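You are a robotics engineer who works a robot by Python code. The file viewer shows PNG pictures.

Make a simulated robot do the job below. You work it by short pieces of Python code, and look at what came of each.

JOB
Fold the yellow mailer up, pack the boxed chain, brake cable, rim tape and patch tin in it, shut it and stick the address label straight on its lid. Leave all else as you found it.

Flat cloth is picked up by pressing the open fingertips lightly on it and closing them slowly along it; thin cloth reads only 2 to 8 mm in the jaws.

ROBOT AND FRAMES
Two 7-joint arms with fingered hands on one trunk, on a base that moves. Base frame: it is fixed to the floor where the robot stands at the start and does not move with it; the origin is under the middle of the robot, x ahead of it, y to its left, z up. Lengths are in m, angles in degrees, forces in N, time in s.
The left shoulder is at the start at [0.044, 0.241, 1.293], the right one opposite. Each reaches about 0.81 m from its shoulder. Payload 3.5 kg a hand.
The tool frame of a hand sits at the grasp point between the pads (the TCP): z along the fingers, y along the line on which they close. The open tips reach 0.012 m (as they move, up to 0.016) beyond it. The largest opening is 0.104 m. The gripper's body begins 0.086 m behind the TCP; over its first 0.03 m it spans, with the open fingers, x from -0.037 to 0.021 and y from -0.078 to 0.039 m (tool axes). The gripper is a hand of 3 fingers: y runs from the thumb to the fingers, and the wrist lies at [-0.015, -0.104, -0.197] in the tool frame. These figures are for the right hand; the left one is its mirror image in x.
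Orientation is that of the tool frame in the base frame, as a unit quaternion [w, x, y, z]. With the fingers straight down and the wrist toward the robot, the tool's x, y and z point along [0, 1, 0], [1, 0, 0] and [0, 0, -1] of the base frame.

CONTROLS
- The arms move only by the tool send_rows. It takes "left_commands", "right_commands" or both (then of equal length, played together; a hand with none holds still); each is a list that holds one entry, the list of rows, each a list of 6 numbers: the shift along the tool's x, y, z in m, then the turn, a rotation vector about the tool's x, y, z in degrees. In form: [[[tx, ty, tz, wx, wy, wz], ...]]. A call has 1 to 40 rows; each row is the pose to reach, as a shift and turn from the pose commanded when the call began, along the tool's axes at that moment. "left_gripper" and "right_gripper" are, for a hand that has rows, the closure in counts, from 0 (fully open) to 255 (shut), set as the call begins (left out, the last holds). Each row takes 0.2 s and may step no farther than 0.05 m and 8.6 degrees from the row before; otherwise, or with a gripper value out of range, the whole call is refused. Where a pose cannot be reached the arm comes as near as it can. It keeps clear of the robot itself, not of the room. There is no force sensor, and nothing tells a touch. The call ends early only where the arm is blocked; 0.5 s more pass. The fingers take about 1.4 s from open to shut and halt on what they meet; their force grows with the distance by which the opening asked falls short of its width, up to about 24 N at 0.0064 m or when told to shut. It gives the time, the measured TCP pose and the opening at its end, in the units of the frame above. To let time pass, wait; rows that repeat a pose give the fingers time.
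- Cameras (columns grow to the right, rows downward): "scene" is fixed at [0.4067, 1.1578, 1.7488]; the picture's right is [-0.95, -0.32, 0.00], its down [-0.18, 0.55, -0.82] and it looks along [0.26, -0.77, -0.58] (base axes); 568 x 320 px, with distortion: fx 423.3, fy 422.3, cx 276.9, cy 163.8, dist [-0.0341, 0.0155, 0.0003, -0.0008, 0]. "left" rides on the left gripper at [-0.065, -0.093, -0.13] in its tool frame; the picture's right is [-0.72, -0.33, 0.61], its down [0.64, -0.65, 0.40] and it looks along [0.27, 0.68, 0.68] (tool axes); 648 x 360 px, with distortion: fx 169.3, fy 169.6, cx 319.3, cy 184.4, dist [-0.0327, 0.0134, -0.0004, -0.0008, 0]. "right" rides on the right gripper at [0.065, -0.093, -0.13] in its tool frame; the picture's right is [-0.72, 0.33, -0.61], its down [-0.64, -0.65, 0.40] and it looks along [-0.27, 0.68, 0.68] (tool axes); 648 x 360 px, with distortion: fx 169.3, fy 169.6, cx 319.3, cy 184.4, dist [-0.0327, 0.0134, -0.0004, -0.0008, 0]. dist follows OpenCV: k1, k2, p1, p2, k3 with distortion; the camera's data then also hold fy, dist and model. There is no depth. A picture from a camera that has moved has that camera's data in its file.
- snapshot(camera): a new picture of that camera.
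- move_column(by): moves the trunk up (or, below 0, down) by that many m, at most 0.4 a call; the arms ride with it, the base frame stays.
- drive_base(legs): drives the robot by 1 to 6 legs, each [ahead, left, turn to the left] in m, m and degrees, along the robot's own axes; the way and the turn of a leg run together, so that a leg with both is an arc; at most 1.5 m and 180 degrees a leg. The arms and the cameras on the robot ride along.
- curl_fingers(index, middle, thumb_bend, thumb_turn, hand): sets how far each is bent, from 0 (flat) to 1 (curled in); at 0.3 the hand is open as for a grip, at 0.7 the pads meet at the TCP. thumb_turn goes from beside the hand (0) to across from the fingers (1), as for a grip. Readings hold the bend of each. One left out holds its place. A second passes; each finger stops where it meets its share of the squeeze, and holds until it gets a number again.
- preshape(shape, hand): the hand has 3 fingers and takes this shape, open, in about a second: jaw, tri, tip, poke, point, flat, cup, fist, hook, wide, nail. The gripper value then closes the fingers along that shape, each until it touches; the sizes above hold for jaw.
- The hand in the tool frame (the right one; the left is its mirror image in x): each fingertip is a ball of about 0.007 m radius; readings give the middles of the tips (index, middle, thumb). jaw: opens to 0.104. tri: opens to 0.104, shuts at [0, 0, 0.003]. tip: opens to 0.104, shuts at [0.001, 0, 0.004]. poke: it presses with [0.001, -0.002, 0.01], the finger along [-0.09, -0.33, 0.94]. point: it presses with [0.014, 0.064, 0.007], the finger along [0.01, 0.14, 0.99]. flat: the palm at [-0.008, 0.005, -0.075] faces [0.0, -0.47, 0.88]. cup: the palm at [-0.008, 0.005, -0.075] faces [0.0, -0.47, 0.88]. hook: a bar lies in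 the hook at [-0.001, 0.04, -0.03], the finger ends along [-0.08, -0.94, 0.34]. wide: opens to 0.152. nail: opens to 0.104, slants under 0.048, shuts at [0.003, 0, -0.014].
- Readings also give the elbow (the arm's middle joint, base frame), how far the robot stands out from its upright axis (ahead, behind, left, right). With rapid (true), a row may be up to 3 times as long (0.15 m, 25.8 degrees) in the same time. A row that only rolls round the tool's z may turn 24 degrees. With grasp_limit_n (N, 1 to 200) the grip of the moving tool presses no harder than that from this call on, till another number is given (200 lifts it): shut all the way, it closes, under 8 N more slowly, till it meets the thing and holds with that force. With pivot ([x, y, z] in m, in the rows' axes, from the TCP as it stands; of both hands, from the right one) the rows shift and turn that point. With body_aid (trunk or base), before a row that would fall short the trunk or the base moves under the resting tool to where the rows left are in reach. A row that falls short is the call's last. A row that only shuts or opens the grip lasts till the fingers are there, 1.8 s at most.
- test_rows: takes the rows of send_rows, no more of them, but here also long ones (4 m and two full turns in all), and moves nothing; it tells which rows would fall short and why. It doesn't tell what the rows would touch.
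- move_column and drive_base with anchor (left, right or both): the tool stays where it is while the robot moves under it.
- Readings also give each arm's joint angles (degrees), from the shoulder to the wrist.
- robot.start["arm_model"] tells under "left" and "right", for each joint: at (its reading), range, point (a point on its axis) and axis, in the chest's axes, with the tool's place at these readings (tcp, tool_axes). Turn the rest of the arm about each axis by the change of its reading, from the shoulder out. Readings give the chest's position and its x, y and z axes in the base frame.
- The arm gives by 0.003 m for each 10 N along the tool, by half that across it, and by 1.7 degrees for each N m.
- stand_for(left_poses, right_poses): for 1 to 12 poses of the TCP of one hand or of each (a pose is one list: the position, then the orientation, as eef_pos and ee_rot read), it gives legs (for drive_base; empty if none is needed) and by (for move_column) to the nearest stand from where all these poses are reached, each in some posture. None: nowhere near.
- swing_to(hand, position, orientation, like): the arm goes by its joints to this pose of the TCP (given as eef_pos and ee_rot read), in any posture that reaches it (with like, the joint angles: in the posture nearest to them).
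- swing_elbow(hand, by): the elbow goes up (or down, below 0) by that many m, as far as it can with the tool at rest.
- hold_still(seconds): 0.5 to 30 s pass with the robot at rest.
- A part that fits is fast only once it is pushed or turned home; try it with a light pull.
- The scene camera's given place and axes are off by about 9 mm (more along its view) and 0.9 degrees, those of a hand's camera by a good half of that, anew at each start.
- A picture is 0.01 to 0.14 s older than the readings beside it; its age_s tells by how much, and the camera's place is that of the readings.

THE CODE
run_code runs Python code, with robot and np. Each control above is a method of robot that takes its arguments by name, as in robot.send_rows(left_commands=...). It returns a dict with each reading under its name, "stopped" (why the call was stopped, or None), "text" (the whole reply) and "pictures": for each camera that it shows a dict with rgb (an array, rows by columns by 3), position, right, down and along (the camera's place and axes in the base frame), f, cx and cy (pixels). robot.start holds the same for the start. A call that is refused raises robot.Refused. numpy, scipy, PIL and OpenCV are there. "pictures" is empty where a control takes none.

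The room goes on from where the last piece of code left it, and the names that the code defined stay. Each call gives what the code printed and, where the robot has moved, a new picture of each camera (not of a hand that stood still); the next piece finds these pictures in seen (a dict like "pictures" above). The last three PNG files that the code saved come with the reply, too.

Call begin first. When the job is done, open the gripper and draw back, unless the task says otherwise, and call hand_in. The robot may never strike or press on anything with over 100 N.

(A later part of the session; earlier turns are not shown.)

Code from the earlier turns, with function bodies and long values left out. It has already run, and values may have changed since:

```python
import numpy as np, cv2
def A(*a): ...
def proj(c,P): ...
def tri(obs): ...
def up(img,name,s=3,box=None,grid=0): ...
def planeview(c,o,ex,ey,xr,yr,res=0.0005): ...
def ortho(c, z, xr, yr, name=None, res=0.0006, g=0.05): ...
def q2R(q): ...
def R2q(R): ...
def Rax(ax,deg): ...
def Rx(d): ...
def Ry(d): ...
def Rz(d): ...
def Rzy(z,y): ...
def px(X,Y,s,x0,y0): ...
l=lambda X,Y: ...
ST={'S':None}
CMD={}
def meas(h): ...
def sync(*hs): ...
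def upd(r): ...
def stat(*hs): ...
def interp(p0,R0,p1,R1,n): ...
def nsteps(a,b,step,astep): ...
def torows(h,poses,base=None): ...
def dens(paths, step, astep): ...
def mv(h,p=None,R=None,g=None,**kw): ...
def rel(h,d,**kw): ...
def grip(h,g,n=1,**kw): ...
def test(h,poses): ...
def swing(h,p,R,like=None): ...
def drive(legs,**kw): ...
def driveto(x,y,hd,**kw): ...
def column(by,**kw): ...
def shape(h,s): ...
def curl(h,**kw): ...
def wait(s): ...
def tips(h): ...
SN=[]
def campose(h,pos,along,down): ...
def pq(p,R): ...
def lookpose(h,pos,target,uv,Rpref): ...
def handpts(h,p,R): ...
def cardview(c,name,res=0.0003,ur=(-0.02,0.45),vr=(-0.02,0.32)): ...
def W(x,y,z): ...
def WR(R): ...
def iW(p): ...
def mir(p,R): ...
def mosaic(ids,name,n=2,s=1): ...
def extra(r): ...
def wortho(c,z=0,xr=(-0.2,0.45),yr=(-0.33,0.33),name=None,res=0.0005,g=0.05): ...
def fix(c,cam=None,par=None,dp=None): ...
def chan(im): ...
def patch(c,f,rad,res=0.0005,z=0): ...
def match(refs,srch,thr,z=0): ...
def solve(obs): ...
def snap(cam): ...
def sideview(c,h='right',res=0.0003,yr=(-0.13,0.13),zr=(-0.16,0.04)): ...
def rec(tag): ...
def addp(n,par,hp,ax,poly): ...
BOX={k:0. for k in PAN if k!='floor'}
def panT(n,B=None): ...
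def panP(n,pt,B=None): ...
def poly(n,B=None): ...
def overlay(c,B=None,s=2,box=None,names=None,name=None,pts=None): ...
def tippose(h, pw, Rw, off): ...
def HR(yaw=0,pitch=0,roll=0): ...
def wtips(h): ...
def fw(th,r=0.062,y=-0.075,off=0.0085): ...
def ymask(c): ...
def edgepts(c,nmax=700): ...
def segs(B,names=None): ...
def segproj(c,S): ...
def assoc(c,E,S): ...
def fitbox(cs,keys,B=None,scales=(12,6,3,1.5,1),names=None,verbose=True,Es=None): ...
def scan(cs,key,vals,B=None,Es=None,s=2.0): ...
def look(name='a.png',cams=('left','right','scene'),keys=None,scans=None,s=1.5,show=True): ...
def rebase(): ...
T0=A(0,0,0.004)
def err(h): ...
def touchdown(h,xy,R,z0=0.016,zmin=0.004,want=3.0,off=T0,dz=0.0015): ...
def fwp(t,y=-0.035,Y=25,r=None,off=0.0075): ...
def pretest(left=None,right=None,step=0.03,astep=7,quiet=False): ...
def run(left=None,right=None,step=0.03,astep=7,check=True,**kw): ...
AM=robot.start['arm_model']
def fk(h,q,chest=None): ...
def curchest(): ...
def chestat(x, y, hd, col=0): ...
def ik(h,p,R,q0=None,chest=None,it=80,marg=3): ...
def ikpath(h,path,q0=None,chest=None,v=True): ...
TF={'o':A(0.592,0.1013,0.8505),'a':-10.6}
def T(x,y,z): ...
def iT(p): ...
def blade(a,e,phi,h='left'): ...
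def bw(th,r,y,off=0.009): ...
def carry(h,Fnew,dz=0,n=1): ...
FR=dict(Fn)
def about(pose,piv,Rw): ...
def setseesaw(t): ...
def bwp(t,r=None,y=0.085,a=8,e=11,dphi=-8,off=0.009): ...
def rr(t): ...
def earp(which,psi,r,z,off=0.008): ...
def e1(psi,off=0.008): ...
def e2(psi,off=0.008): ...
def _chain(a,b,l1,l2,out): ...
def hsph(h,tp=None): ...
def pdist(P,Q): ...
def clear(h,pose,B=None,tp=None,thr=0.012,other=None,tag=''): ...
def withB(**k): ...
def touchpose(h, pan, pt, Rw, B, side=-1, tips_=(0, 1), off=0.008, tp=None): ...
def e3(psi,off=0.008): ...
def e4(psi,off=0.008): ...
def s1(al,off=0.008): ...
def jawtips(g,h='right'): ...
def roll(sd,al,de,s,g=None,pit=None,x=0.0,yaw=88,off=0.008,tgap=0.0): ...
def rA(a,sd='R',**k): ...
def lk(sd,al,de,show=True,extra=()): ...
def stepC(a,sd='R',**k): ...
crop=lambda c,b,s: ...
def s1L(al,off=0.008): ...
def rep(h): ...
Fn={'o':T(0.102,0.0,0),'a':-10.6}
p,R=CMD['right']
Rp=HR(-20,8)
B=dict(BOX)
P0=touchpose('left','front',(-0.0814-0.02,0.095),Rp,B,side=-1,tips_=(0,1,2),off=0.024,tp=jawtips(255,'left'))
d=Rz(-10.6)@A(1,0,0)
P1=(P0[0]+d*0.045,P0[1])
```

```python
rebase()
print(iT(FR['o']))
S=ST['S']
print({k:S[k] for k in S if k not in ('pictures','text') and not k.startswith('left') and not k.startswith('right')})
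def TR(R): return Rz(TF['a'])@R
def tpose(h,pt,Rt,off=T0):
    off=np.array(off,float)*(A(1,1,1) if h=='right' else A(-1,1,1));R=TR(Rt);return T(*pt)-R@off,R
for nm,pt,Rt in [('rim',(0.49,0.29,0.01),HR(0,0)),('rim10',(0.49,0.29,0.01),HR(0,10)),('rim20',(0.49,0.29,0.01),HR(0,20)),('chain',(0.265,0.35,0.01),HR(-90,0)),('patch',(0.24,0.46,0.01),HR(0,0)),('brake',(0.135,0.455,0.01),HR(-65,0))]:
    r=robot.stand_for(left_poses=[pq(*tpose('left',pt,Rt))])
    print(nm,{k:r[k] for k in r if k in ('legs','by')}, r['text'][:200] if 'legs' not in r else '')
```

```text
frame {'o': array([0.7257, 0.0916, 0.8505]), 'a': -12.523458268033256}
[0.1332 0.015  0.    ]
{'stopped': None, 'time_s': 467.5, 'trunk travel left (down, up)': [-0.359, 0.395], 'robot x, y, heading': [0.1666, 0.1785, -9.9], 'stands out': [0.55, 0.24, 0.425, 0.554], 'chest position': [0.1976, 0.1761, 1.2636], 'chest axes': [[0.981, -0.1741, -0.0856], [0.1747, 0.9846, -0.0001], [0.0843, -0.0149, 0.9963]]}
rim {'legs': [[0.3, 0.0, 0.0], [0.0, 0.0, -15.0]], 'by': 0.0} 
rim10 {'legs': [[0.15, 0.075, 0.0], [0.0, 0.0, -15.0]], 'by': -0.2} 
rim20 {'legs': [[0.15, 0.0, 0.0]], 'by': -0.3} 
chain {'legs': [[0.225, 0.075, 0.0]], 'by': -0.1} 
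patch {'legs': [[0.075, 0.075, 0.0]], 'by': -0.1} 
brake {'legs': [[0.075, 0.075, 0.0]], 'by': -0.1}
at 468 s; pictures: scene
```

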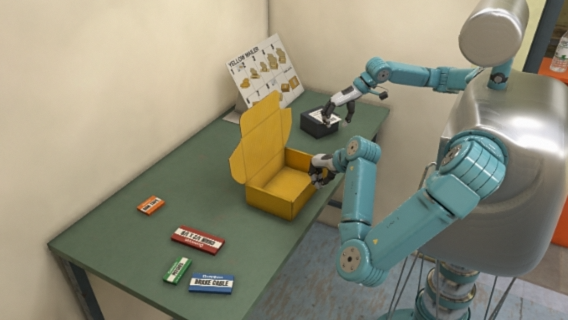

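```python
print(robot.start['right_eef_pos'],robot.start['right_joint angles'],AM['left']['range'])
def basepose(tx,ty,dh=0): 
    p=T(tx,ty,0);return p[0],p[1],TF['a']+dh
qL=[35,40,-30,110,40,-70,10]
def reach(h,pose,tx,ty,col,dh=0,q0=None):
    ch=chestat(*basepose(tx,ty,dh),col)
    q,e,pts=ik(h,*pose,q0 or qL,ch,it=150)
    return q,e,pts
items=[('rim',tpose('left',(0.49,0.29,0.01),HR(0,0))),('rim10',tpose('left',(0.49,0.29,0.01),HR(0,10))),('chain',tpose('left',(0.265,0.35,0.01),HR(-90,0))),('patch',tpose('left',(0.24,0.46,0.01),HR(0,0))),('brake',tpose('left',(0.135,0.455,0.01),HR(-65,0))),('box',tippose('left',(0,0,0.01),HR(0,0),T0)),('boxup',tippose('left',(0,0,0.13),HR(0,0),T0))]
for tx,ty,col in [(-0.36,0.1,-0.03),(-0.30,0.1,-0.1),(-0.30,0.15,-0.1),(-0.30,0.0,-0.1),(-0.26,0.05,-0.15),(-0.26,0.05,-0.25),(-0.22,0.05,-0.1),(-0.22,0.05,-0.2)]:
    print('--',tx,ty,col)
    for nm,po in items:
        q,e,pts=reach('left',po,tx,ty,col);print('   ',nm,q.round(0),'err %.3f'%e,'elb',iT(pts[3]).round(2))
```

```text
[0.4341, -0.1883, 1.0543] [24.9, 5.3, -11.1, 131.9, 2.1, -115.2, 13.0] [[-66.0, 170.0], [-23.0, 147.0], [-147.0, 147.0], [2.0, 144.0], [-164.0, 164.0], [-115.0, 115.0], [-172.0, 172.0]]
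-- -0.36 0.1 -0.03
    rim [  79.    7. -118.   20.   90.  -21.   32.] err 0.130 elb [-0.03  0.31  0.3 ]
    rim10 [  80.    5. -136.   20.   93.  -12.   45.] err 0.112 elb [-0.03  0.31  0.29]
    chain [  69.   17.  -44.   20.   83.  -77. -100.] err 0.040 elb [-0.02  0.38  0.33]
    patch [ 40.  34. -26.  70.  35. -57.  11.] err 0.000 elb [-0.14  0.5   0.22]
    brake [ 38.  48. -32.  69.  89. -69. -68.] err 0.000 elb [-0.17  0.55  0.25]
    box [ 38. -12. -53.  73. -10. -79.  53.] err 0.000 elb [-0.14  0.26  0.18]
    boxup [ 49. -12. -53.  86.  -0. -98.  52.] err 0.000 elb [-0.09  0.26  0.22]
-- -0.3 0.1 -0.1
    rim [ 81.   6. -75.  20.  59. -39.  21.] err 0.047 elb [0.06 0.31 0.28]
    rim10 [ 78.  -0. -33.  11.  21. -31.  13.] err 0.024 elb [0.06 0.32 0.26]
    chain [ 64.  30. -42.  53.  86. -87. -81.] err 0.000 elb [0.   0.48 0.21]
    patch [ 31.  47. -20. 100.  38. -70.  22.] err 0.000 elb [-0.13  0.55  0.16]
    brake [ 25.  65. -22.  98.  95. -67. -55.] err 0.000 elb [-0.17  0.61  0.22]
    box [  38.   -9.  -58.   97.  -10. -100.   55.] err 0.000 elb [-0.08  0.27  0.1 ]
    boxup [  74.   -3.  -72.  103.   29. -112.   81.] err 0.000 elb [0.04 0.3  0.23]
-- -0.3 0.15 -0.1
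    rim [ 81.   2. -74.  20.  52. -40.  27.] err 0.051 elb [0.05 0.33 0.28]
    rim10 [ 78.  -2. -60.  14.  35. -31.  27.] err 0.028 elb [0.05 0.34 0.27]
    chain [ 63.  27. -43.  57.  85. -85. -74.] err 0.000 elb [0.01 0.51 0.21]
    patch [ 32.  41. -23. 104.  32. -75.  27.] err 0.000 elb [-0.11  0.58  0.14]
    brake [ 27.  61. -26. 104.  88. -66. -45.] err 0.000 elb [-0.16  0.65  0.21]
    box [ 40. -18. -60.  86. -12. -98.  57.] err 0.000 elb [-0.07  0.28  0.12]
    boxup [  56.  -20.  -58.   91.    1. -112.   59.] err 0.010 elb [-0.02  0.26  0.18]
-- -0.3 0.0 -0.1
    rim [ 81.  15. -76.  20.  69. -37.   8.] err 0.049 elb [0.06 0.25 0.28]
    rim10 [ 77.   9. -29.  11.  34. -30.  -5.] err 0.026 elb [0.05 0.27 0.26]
    chain [  71.   32.  -40.   31.   86.  -93. -100.] err 0.000 elb [0.01 0.38 0.25]
    patch [ 29.  55. -15.  87.  52. -61.   7.] err 0.000 elb [-0.14  0.48  0.19]
    brake [ 25.  67. -17.  79. 103. -75. -74.] err 0.000 elb [-0.17  0.51  0.23]
    box [  33.    6.  -52.  115.   -4. -102.   50.] err 0.000 elb [-0.09  0.25  0.08]
    boxup [  72.   15.  -69.  121.   35. -112.   80.] err 0.000 elb [0.04 0.29 0.23]
-- -0.26 0.05 -0.15
    rim [ 81.   8. -33.  26.  29. -56.   7.] err 0.000 elb [0.11 0.32 0.22]
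    rim10 [ 68.  15. -31.  51.  22. -55.  16.] err 0.000 elb [0.08 0.35 0.16]
    chain [ 60.  44. -36.  73.  92. -93. -73.] err 0.000 elb [0.01 0.49 0.17]
    patch [ 21.  61.  -8. 110.  51. -70.  23.] err 0.000 elb [-0.13  0.55  0.15]
    brake [ -9.  83.   8. 104. 114. -61. -63.] err 0.000 elb [-0.17  0.59  0.26]
    box [  27.  -11.  -51.  119.  -23. -112.   38.] err 0.000 elb [-0.08  0.21  0.02]
    boxup [  96.    6.  -80.  121.   55. -111.  102.] err 0.000 elb [0.12 0.3  0.28]
-- -0.26 0.05 -0.25
    rim [ 85.  15. -33.  49.  30. -76.  13.] err 0.000 elb [0.12 0.35 0.13]
    rim10 [ 76.  19. -30.  66.  25. -72.  18.] err 0.000 elb [0.1  0.37 0.08]
    chain [  70.   47.  -31.   82.   96. -102.  -61.] err 0.000 elb [0.03 0.5  0.1 ]
    patch [ 32.  66.  -0. 117.  61. -83.  25.] err 0.000 elb [-0.1   0.57  0.09]
    brake [  2.  72.  29. 110. 108. -87. -48.] err 0.000 elb [-0.16  0.58  0.12]
    box [  99.    5.  -84.  124.   54. -112.  107.] err 0.000 elb [0.14 0.29 0.18]
    boxup [ 118.    5.  -74.  118.   75. -111.  104.] err 0.000 elb [0.12 0.29 0.28]
-- -0.22 0.05 -0.1
    rim [ 66.  14. -33.  45.  26. -59.  14.] err 0.000 elb [0.11 0.35 0.21]
    rim10 [ 56.  17. -30.  60.  19. -54.  19.] err 0.000 elb [0.08 0.37 0.17]
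    chain [ 49.  47. -36.  79.  93. -86. -75.] err 0.000 elb [0.  0.5 0.2]
    patch [  6.  63.  -6. 113.  47. -60.  26.] err 0.000 elb [-0.13  0.56  0.21]
    brake [ -8.  99. -20. 106. 137. -38. -83.] err 0.000 elb [-0.12  0.59  0.37]
    box [  27.   -0.  -63.  119.  -16. -110.   55.] err 0.000 elb [-0.04  0.26  0.07]
    boxup [  89.    5.  -87.  126.   49. -112.  109.] err 0.000 elb [0.14 0.29 0.3 ]
-- -0.22 0.05 -0.2
    rim [ 72.  19. -32.  64.  29. -77.  18.] err 0.000 elb [0.13 0.37 0.13]
    rim10 [ 64.  22. -29.  76.  23. -71.  22.] err 0.000 elb [0.1  0.39 0.09]
    chain [ 57.  52. -30.  91.  98. -95. -62.] err 0.000 elb [0.02 0.52 0.13]
    patch [  6.  70.  11. 122.  58. -72.  28.] err 0.000 elb [-0.12  0.58  0.14]
    brake [-14.  65.  37. 115. 103. -86. -52.] err 0.000 elb [-0.16  0.57  0.13]
    box [  15.  -20.  -54.  130.  -41. -112.   23.] err 0.019 elb [-0.1   0.17 -0.03]
    boxup [ 112.    3.  -79.  126.   72. -111.  114.] err 0.000 elb [0.16 0.28 0.31]
at 468 s; pictures: none, as the robot has not moved
```

```python
def relpose(h,pt,Rr,off=T0):
    X,Y,H=ST['S']['robot x, y, heading'];R=Rz(H)@Rr
    off=np.array(off,float)*(A(1,1,1) if h=='right' else A(-1,1,1));return A(X,Y,0)+Rz(H)@A(*pt)-R@off,R
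def goT(tx,ty,dh=0,**kw):
    r=driveto(*basepose(tx,ty,dh),**kw);X,Y,H=ST['S']['robot x, y, heading'];print('base TF',iT(A(X,Y,0))[:2].round(3),round(H-TF['a'],1));return r
PR=relpose('right',(0.36,-0.40,1.10),HR(30,0))
PL=relpose('left',(0.45,0.30,1.04),HR(-15,0))
run(left=[PL],right=[PR],lg=60)
stat()
goT(-0.32,0.08)
column(-0.06)
stat()
c=snap('left');c2=snap('scene');mosaic([c,c2],'a.png',s=1.5)
```

```text
left p [0.6625 0.3954 1.0424] err mm [ 1.  -1.3 -1.6] ang 0.5 gap 0.0792 jaw j [31.0, 59.3, -17.3, 125.6, 56.1, -81.4, 26.2] elb [0.3965, 0.6418, 1.1294]
right p [ 0.4515 -0.2778  1.104 ] err mm [-1.  -0.4  0. ] ang 0.0 gap 0.0421 jaw j [45.5, 111.3, -44.2, 124.1, 112.9, -43.8, -16.9] elb [0.0865, -0.341, 1.3433]
base [0.2908, 0.2417, -10.9]
base TF [-0.322  0.083] -0.3
chest [0.3398, 0.2331, 1.2036] [0.9741, -0.1859, -0.1289] [-0.298, 0.457]
left p [0.791  0.4496 0.9815] err mm [0. 0. 0.] ang 0.0 gap 0.0792 jaw j [31.3, 63.8, -17.3, 129.1, 57.5, -78.6, 29.3] elb [0.5355, 0.7131, 1.0859]
right p [ 0.5714 -0.2214  1.0437] err mm [0. 0. 0.] ang 0.0 gap 0.0421 jaw j [53.1, 113.5, -49.1, 126.4, 113.4, -44.0, -17.7] elb [0.2024, -0.2777, 1.2826]
at 473 s; pictures: scene, right, left, a.png
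```

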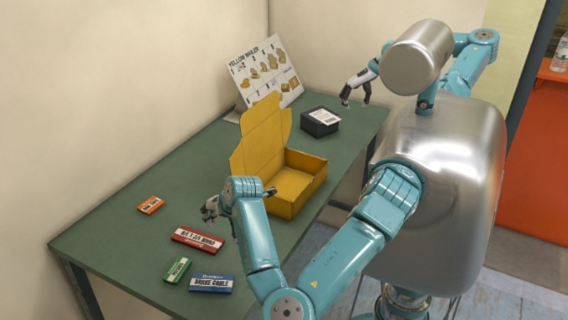

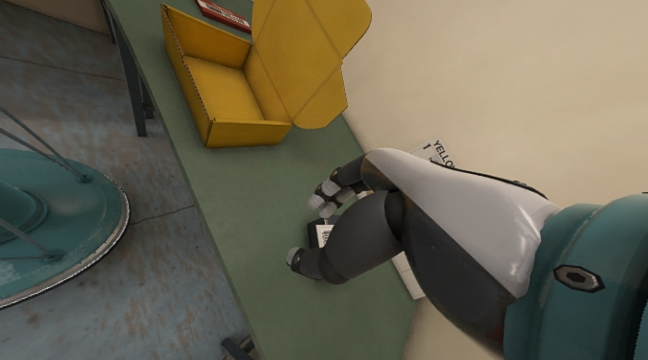

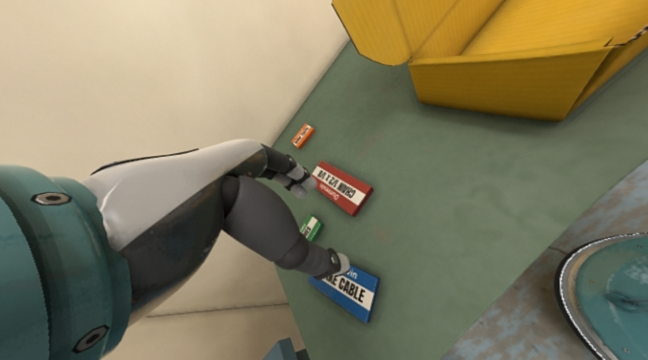

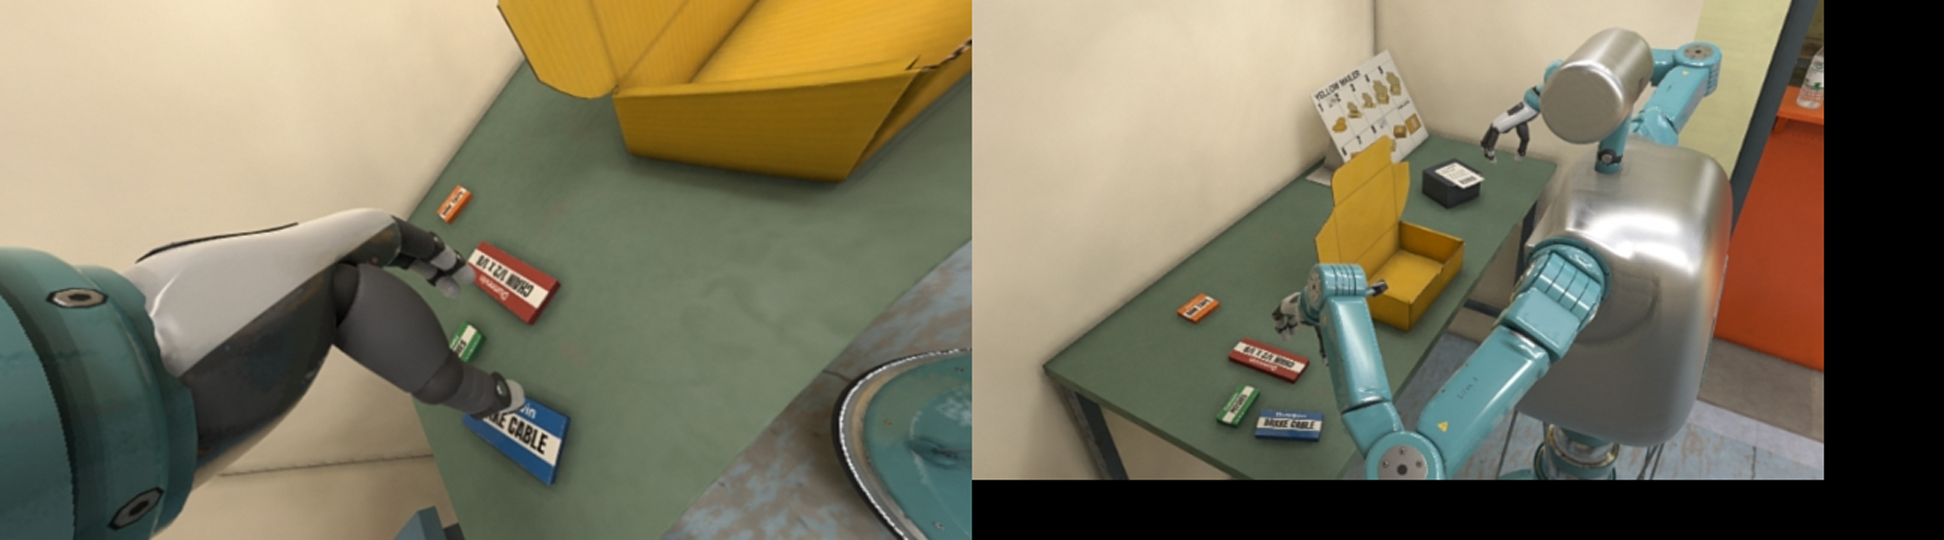

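```python
V=[snap('left')]
run(left=[tpose('left',(0.28,0.52,0.075),HR(0,0))]);V.append(snap('left'))
run(left=[tpose('left',(0.20,0.58,0.09),HR(0,0))]);V.append(snap('left'))
V.append(snap('scene'))
def tortho(c,z,xr,yr,res=0.0005,g=0.05):
    old=dict(FR);FR.update(TF)
    try: return wortho(c,z,xr,yr,None,res,g)
    finally: FR.update(old)
mosaic([tortho(c,0.015,(0.05,0.56),(0.22,0.56),res=0.0006) for c in V[1:]],'a.png',n=3)
mosaic(V[1:3],'b.png',s=1.5)
```

```text
at 477 s; pictures: scene, left, a.png, b.png
```

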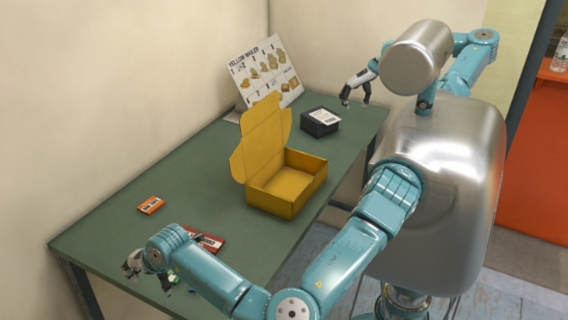

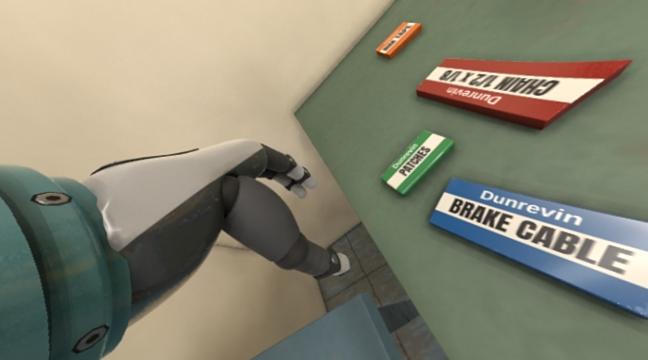

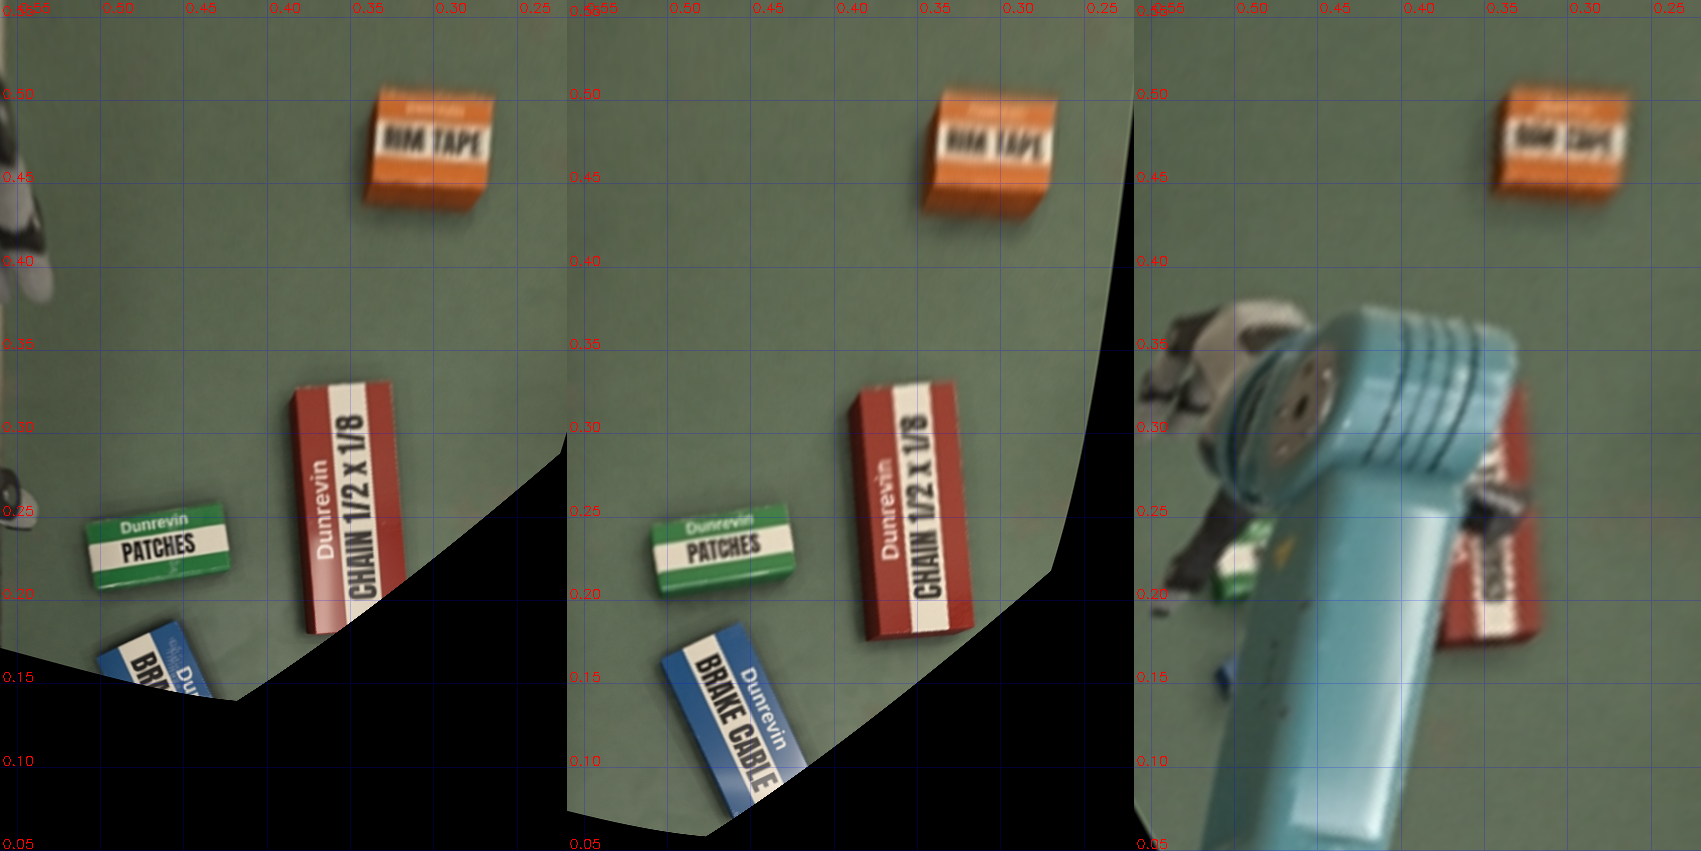

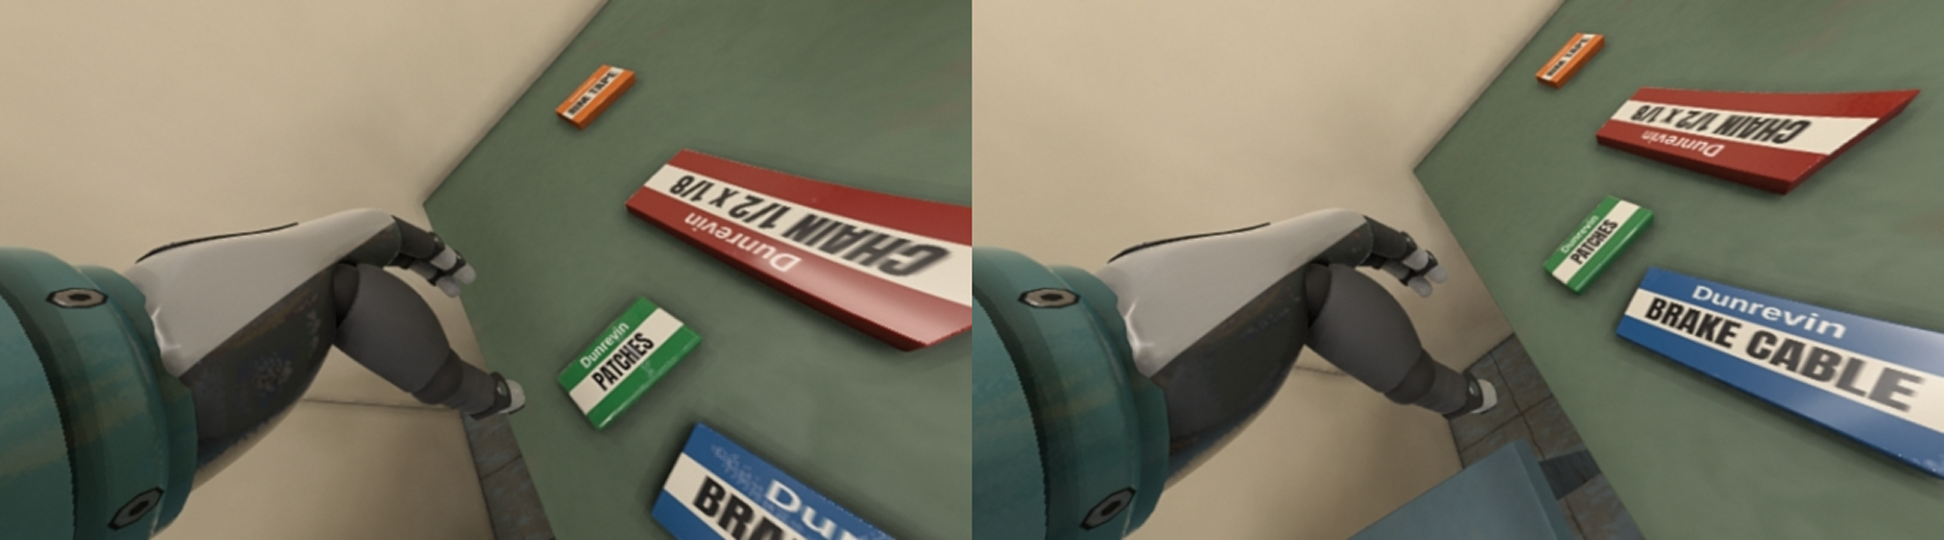

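```python
IT={'chain':dict(c=A(0.2554,0.350),L=0.148,w=0.056,a=4.4),'patch':dict(c=A(0.2357,0.465),L=0.083,w=0.036,a=96.6),'brake':dict(c=A(0.127,0.456),L=0.11,w=0.049,a=24),'rim':dict(c=A(0.477,0.300),L=0.068,w=0.054,a=86.5)}
V0=V[0]
def patchimg(c,it,z,m=1.0,res=0.0005):
    R=Rz(TF['a']+it['a']);o=T(*it['c'],z)
    return planeview(c,o,R[:,0],-R[:,1],(-it['L']/2*m,it['L']/2*m),(-it['w']/2*m,it['w']/2*m),res)
scn=[c for c in SN if c['cam']=='scene'][-2]
for k,it in IT.items():
    out=[]
    for ca,cb in ((V[0],V[2]),(V[1],V[2]),(V[0],V[1]),(scn,V[2]),(scn,V[1])):
        zs=np.arange(0.004,0.026,0.0005);sc=[]
        for z in zs:
            a=patchimg(ca,it,z,0.85).astype(float).mean(2);b=patchimg(cb,it,z,0.85).astype(float).mean(2);m=(a>1)&(b>1)
            a=cv2.GaussianBlur(a,(0,0),1.5);b=cv2.GaussianBlur(b,(0,0),1.5)
            sc.append(np.corrcoef(a[m],b[m])[0,1] if m.sum()>200 else 0)
        i=int(np.argmax(sc));out.append('%.4f(%.2f)'%(zs[i],sc[i]))
    print(k,out)
mosaic([patchimg(c,it,0.0135,1.5,0.0004) for it in IT.values() for c in (V[0],V[1],V[2])],'a.png',n=3)
print(iT(tri([(V[2],(365,293)),(V[0],(290,339))])[0] if isinstance(tri([(V[2],(365,293)),(V[0],(290,339))]),tuple) else tri([(V[2],(365,293)),(V[0],(290,339))])))
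```

```text
chain ['0.0125(0.93)', '0.0130(0.79)', '0.0135(0.77)', '0.0175(0.87)', '0.0115(0.71)']
patch ['0.0115(0.44)', '0.0140(0.95)', '0.0125(0.45)', '0.0100(0.85)', '0.0115(0.85)']
brake ['0.0110(0.69)', '0.0120(0.89)', '0.0040(0.02)', '0.0090(0.77)', '0.0105(0.77)']
rim ['0.0090(0.89)', '0.0050(0.96)', '0.0085(0.78)', '0.0120(0.93)', '0.0135(0.85)']
[ 0.1475  0.6295 -0.0419]
at 477 s; pictures: a.png
```

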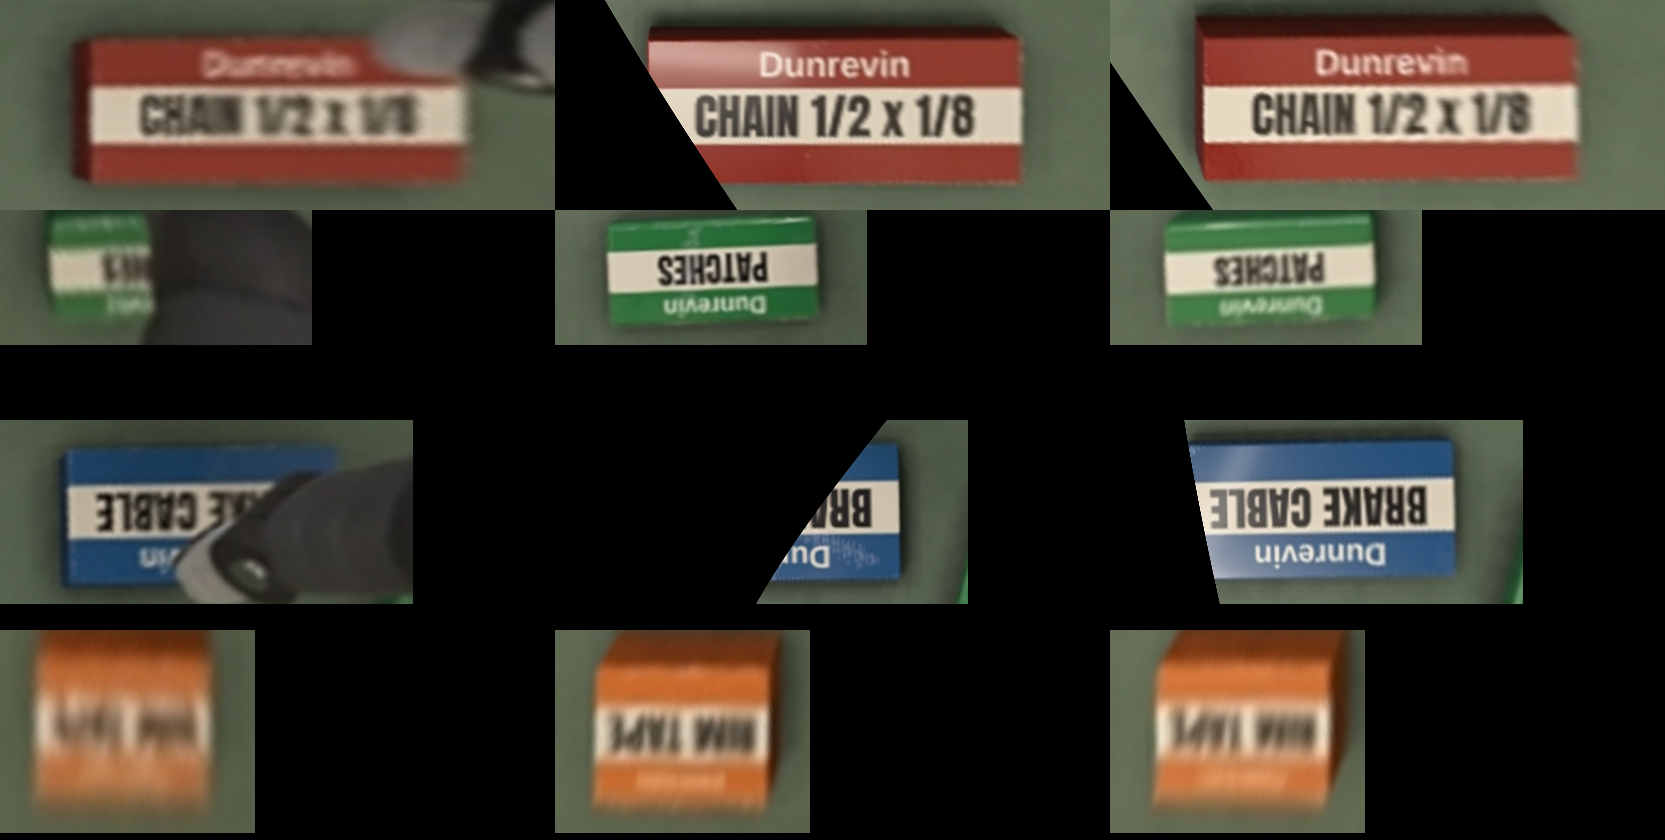

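```python
IT['brake'].update(w=0.055,L=0.108,c=A(0.1275,0.4575),a=24.5);IT['patch'].update(w=0.041,c=A(0.234,0.4655),a=98);IT['chain'].update(w=0.057,L=0.15,c=A(0.2562,0.3495));IT['rim'].update(c=A(0.479,0.299))
def gfor(gap): return int(round((0.1185-0.014-gap)/0.000418))
def ttips(h): return iT(tips(h))
it=IT['chain'];Rg=HR(it['a']-90,0)
goT(-0.29,0.08)
P=tpose('left',(*it['c'],0.07),Rg)
q,e,_=ik('left',*tpose('left',(*it['c'],0.008),Rg),qL);print(q.round(0),e)
run(left=[tpose('left',(0.24,0.45,0.09),HR(-45,0)),P],lg=gfor(it['w']+0.018))
stat('left');print(ttips('left').round(4))
c=snap('left')
def itpoly(it,z=0.012):
    R=Rz(TF['a']+it['a']);o=T(*it['c'],z);return np.array([o+R@A(a*it['L']/2,b*it['w']/2,0) for a,b in ((1,1),(1,-1),(-1,-1),(-1,1))])
overlay(c,s=2,names=[],pts=np.vstack([itpoly(i) for i in IT.values()]),name='a.png');
```

```text
base [0.3252, 0.2354, -10.8]
base TF [-0.287  0.083] -0.2
[ 57.  37. -39.  64.  87. -84. -74.] 7.724390792418038e-05
left p [0.9087 0.3971 0.9251] err mm [ 0.6 -0.6  0.6] ang 0.3 gap 0.0757 jaw j [60.1, 36.6, -33.6, 69.2, 85.3, -92.7, -68.0] elb [0.6756, 0.5829, 1.0665]
[[0.2539 0.304  0.0708]
 [0.2713 0.304  0.0706]
 [0.2535 0.3949 0.0726]]
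at 481 s; pictures: scene, right, left, a.png
```

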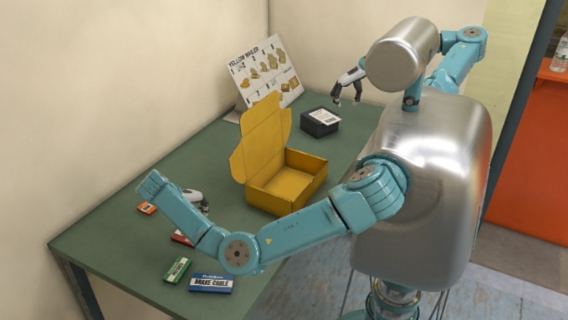

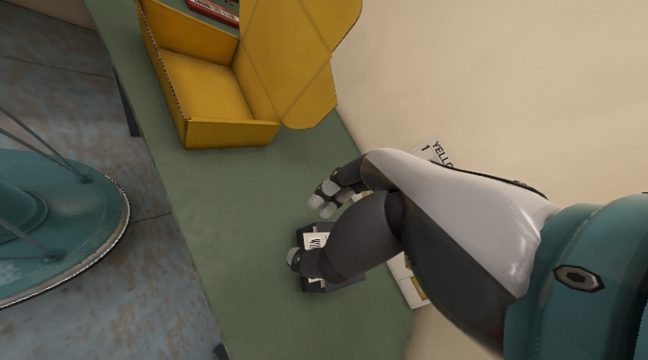

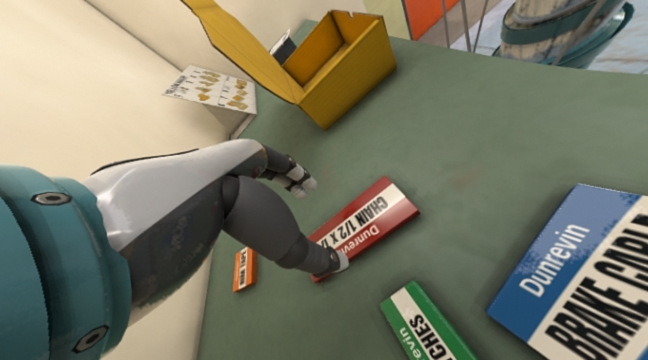

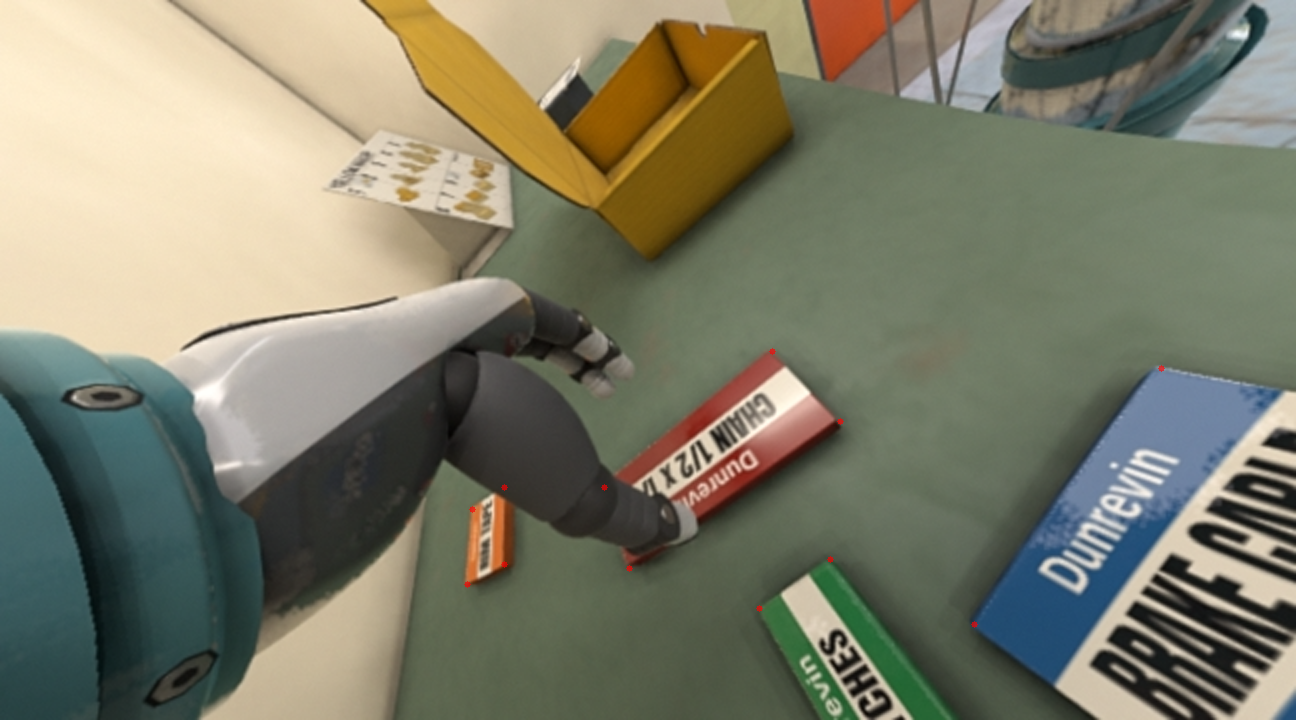

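```python
def pickdown(h,it,Rg,z0=0.014,lim=15,want=1.3,xy=None):
    xy=it['c'] if xy is None else xy
    mv(h,*tpose(h,(*xy,z0+0.012),Rg),step=0.025);mv(h,*tpose(h,(*xy,z0),Rg),step=0.008);e0=err(h)[2];z=z0
    while z>0.002:
        z-=0.0012;mv(h,*tpose(h,(*xy,z),Rg));e=err(h)[2]
        print('z %.4f e %.1f'%(z,e),ttips(h)[:,2].round(4))
        if e-e0>=want: break
    return z
Rg=HR(it['a']-90,1)
z=pickdown('left',it,Rg)
c=snap('left');up(c['rgb'],'a.png',s=3,box=(220,100,440,320))
```

```text
z 0.0128 e 0.1 [0.0139 0.0136 0.0141]
z 0.0116 e -0.6 [0.012  0.0117 0.0122]
z 0.0104 e 0.1 [0.0115 0.0112 0.0117]
z 0.0092 e 0.0 [0.0102 0.0099 0.0104]
z 0.0080 e 0.0 [0.009  0.0087 0.0092]
z 0.0068 e -0.5 [0.0073 0.007  0.0075]
z 0.0056 e 0.6 [0.0072 0.0069 0.0074]
at 486 s; pictures: scene, left, a.png
```

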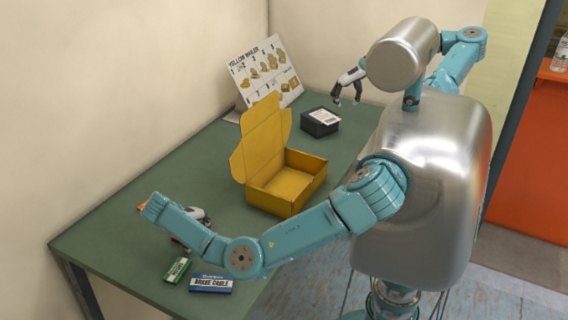

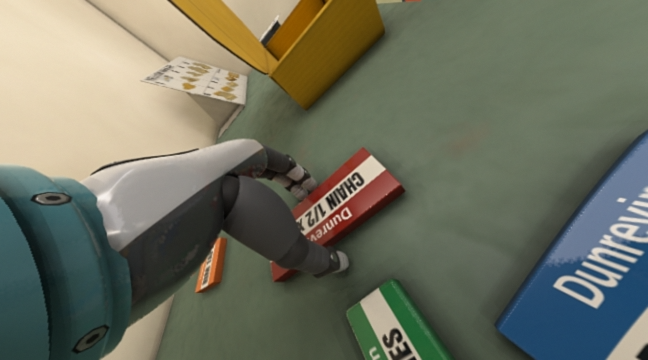

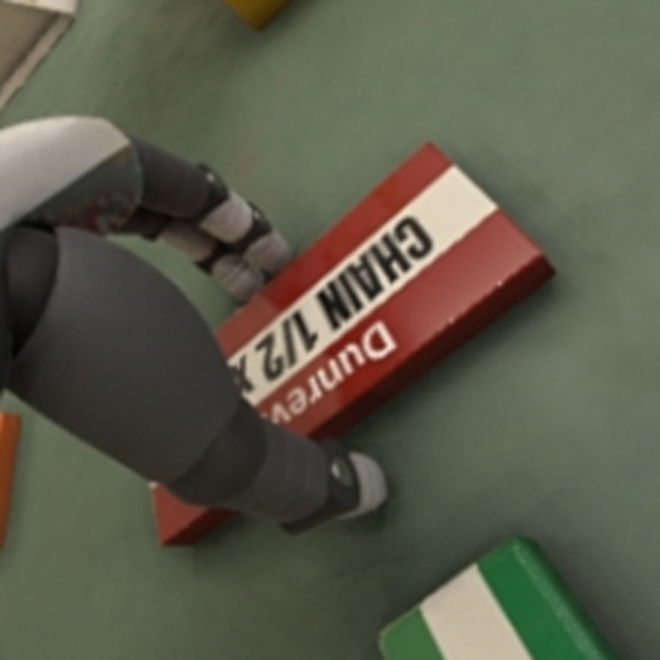

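```python
mv('left',*tpose('left',(*it['c'],0.0069),Rg))
grip('left',255,n=2,grasp_limit_n=15)
print(ST['S']['left_finger_gap'],ttips('left').round(4),ST['S']['left_fingertips'])
rel('left',(0,0,0.03),step=0.008)
print(ST['S']['left_finger_gap'],ttips('left').round(4),err('left'))
c=snap('left');up(c['rgb'],'a.png',s=3,box=(220,100,440,320))
```

```text
0.0575 [[0.2554 0.3145 0.0071]
 [0.2718 0.3171 0.0073]
 [0.2558 0.3884 0.0069]] [[-0.0056, 0.0355, 0.0043], [0.011, 0.0341, 0.0041], [0.0002, -0.0381, 0.0033]]
0.0257 [[0.252  0.3289 0.0387]
 [0.2695 0.329  0.0386]
 [0.2547 0.3693 0.0384]] [0.4 0.4 1.2]
at 489 s; pictures: scene, left, a.png
```

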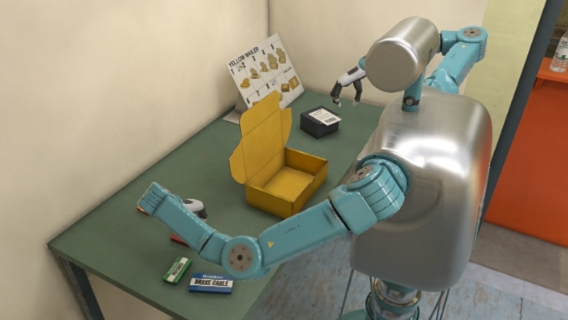

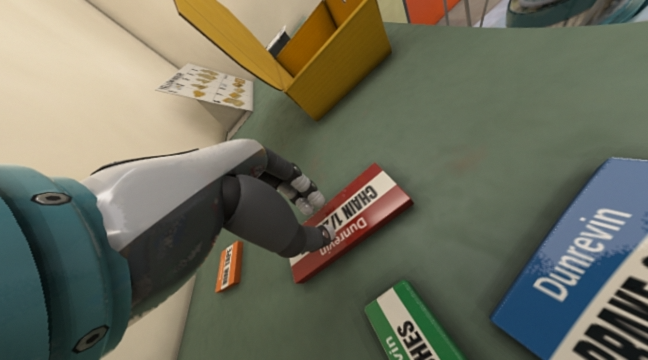

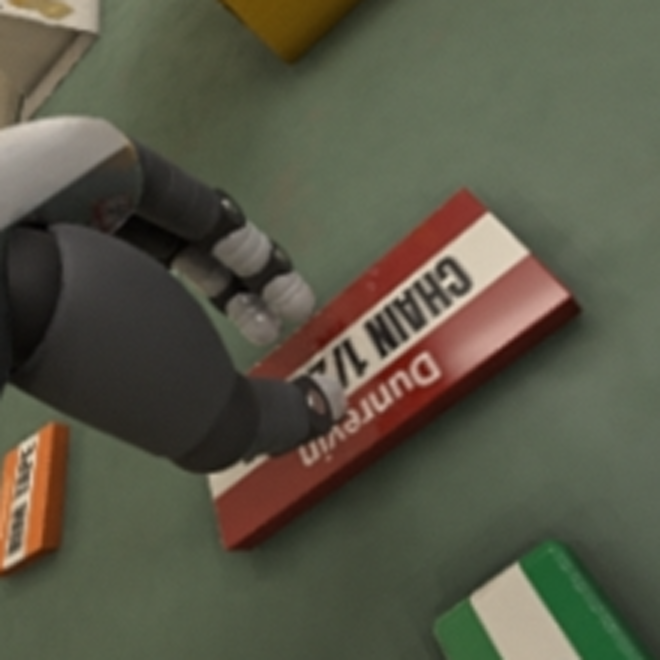

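```python
grip('left',gfor(it['w']+0.016),n=3)
c=snap('left')
print(ST['S']['left_finger_gap'])
mosaic([patchimg(c,it,0.012,1.5,0.0003),patchimg(V[2],it,0.012,1.5,0.0003)],'a.png',n=1)
print([k for k in ST['S'] if k.startswith('left')]); print({k:ST['S'][k] for k in ST['S'] if k.startswith('left') and k not in ('left_eef_pos','left_ee_rot')})
```

```text
0.0749
['left_eef_pos', 'left_ee_rot', 'left_finger_gap', 'left_shape', 'left_bend', 'left_fingertips', 'left_joint angles', 'left_elbow', "left joints allow a turn about the tool's z of"]
{'left_finger_gap': 0.0749, 'left_shape': 'jaw', 'left_bend': [0.41, 0.42, 0.41, 0.99], 'left_fingertips': [[-0.0061, 0.044, 0.0037], [0.0112, 0.0439, 0.0042], [0.0001, -0.0453, 0.0028]], 'left_joint angles': [57.0, 35.6, -32.9, 66.2, 84.7, -89.8, -72.4], 'left_elbow': [0.6703, 0.5807, 1.0528], "left joints allow a turn about the tool's z of": [50.0, -240.0]}
at 491 s; pictures: scene, left, a.png
```

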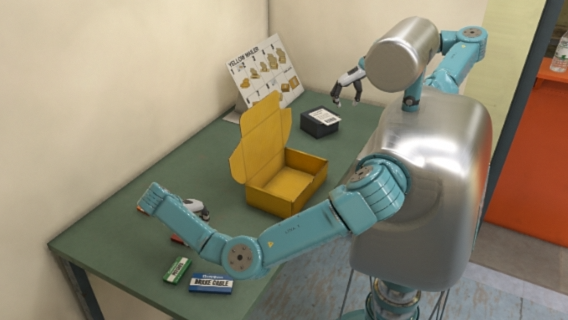

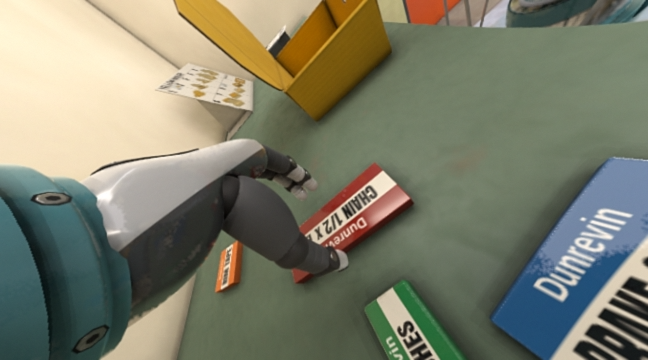

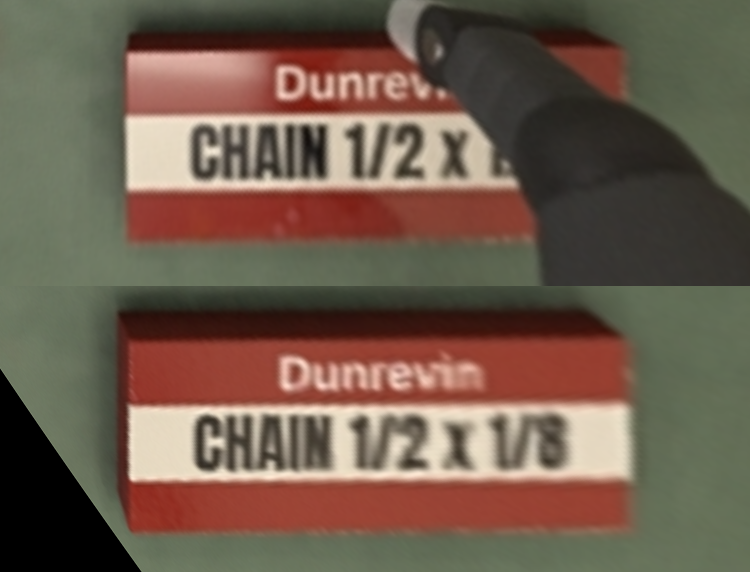

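```python
Rg=HR(it['a']-90,0.5)
mv('left',*tpose('left',(*it['c'],0.0074),Rg),step=0.01)
print(ST['S']['left_finger_gap'],ttips('left').round(4).tolist(),err('left'))
grip('left',255,n=1,grasp_limit_n=200)
print(ST['S']['time_s'],ST['S']['left_finger_gap'],ttips('left').round(4).tolist(),ST['S']['left_bend'],err('left'))
wait(1.0)
print(ST['S']['time_s'],ST['S']['left_finger_gap'],ttips('left').round(4).tolist(),ST['S']['left_bend'],err('left'))
c1=snap('left')
rel('left',(0,0,0.004),step=0.002)
print(ST['S']['time_s'],ST['S']['left_finger_gap'],ttips('left').round(4).tolist(),ST['S']['left_bend'],err('left'))
rel('left',(0,0,0.008),step=0.004)
print(ST['S']['time_s'],ST['S']['left_finger_gap'],ttips('left').round(4).tolist(),ST['S']['left_bend'],err('left'))
c=snap('left');mosaic([crop(x,(220,100,440,320),3) for x in (c1,c)],'a.png')
```

```text
0.075 [[0.2547, 0.3048, 0.008], [0.2719, 0.3061, 0.0074], [0.2542, 0.3943, 0.0079]] [ 1.3 -0.4 -0.2]
492.9 0.0623 [[0.2542, 0.3123, 0.0082], [0.2716, 0.3157, 0.0073], [0.254, 0.3893, 0.0082]] [0.46, 0.48, 0.45, 0.99] [0.9 0.1 0. ]
493.9 0.0498 [[0.2522, 0.3164, 0.0071], [0.2703, 0.3167, 0.0072], [0.2542, 0.3845, 0.0084]] [0.51, 0.51, 0.51, 1.0] [ 0.5 -0.6 -0.5]
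494.7 0.0485 [[0.2524, 0.3162, 0.0106], [0.2706, 0.3165, 0.0106], [0.2545, 0.3843, 0.0117]] [0.51, 0.51, 0.53, 1.0] [ 0.8 -0.8 -1.1]
495.5 0.0485 [[0.2531, 0.316, 0.0188], [0.2712, 0.3162, 0.0189], [0.2551, 0.384, 0.02]] [0.51, 0.51, 0.53, 1.0] [ 1.4 -1.1 -0.8]
at 496 s; pictures: scene, left, a.png
```

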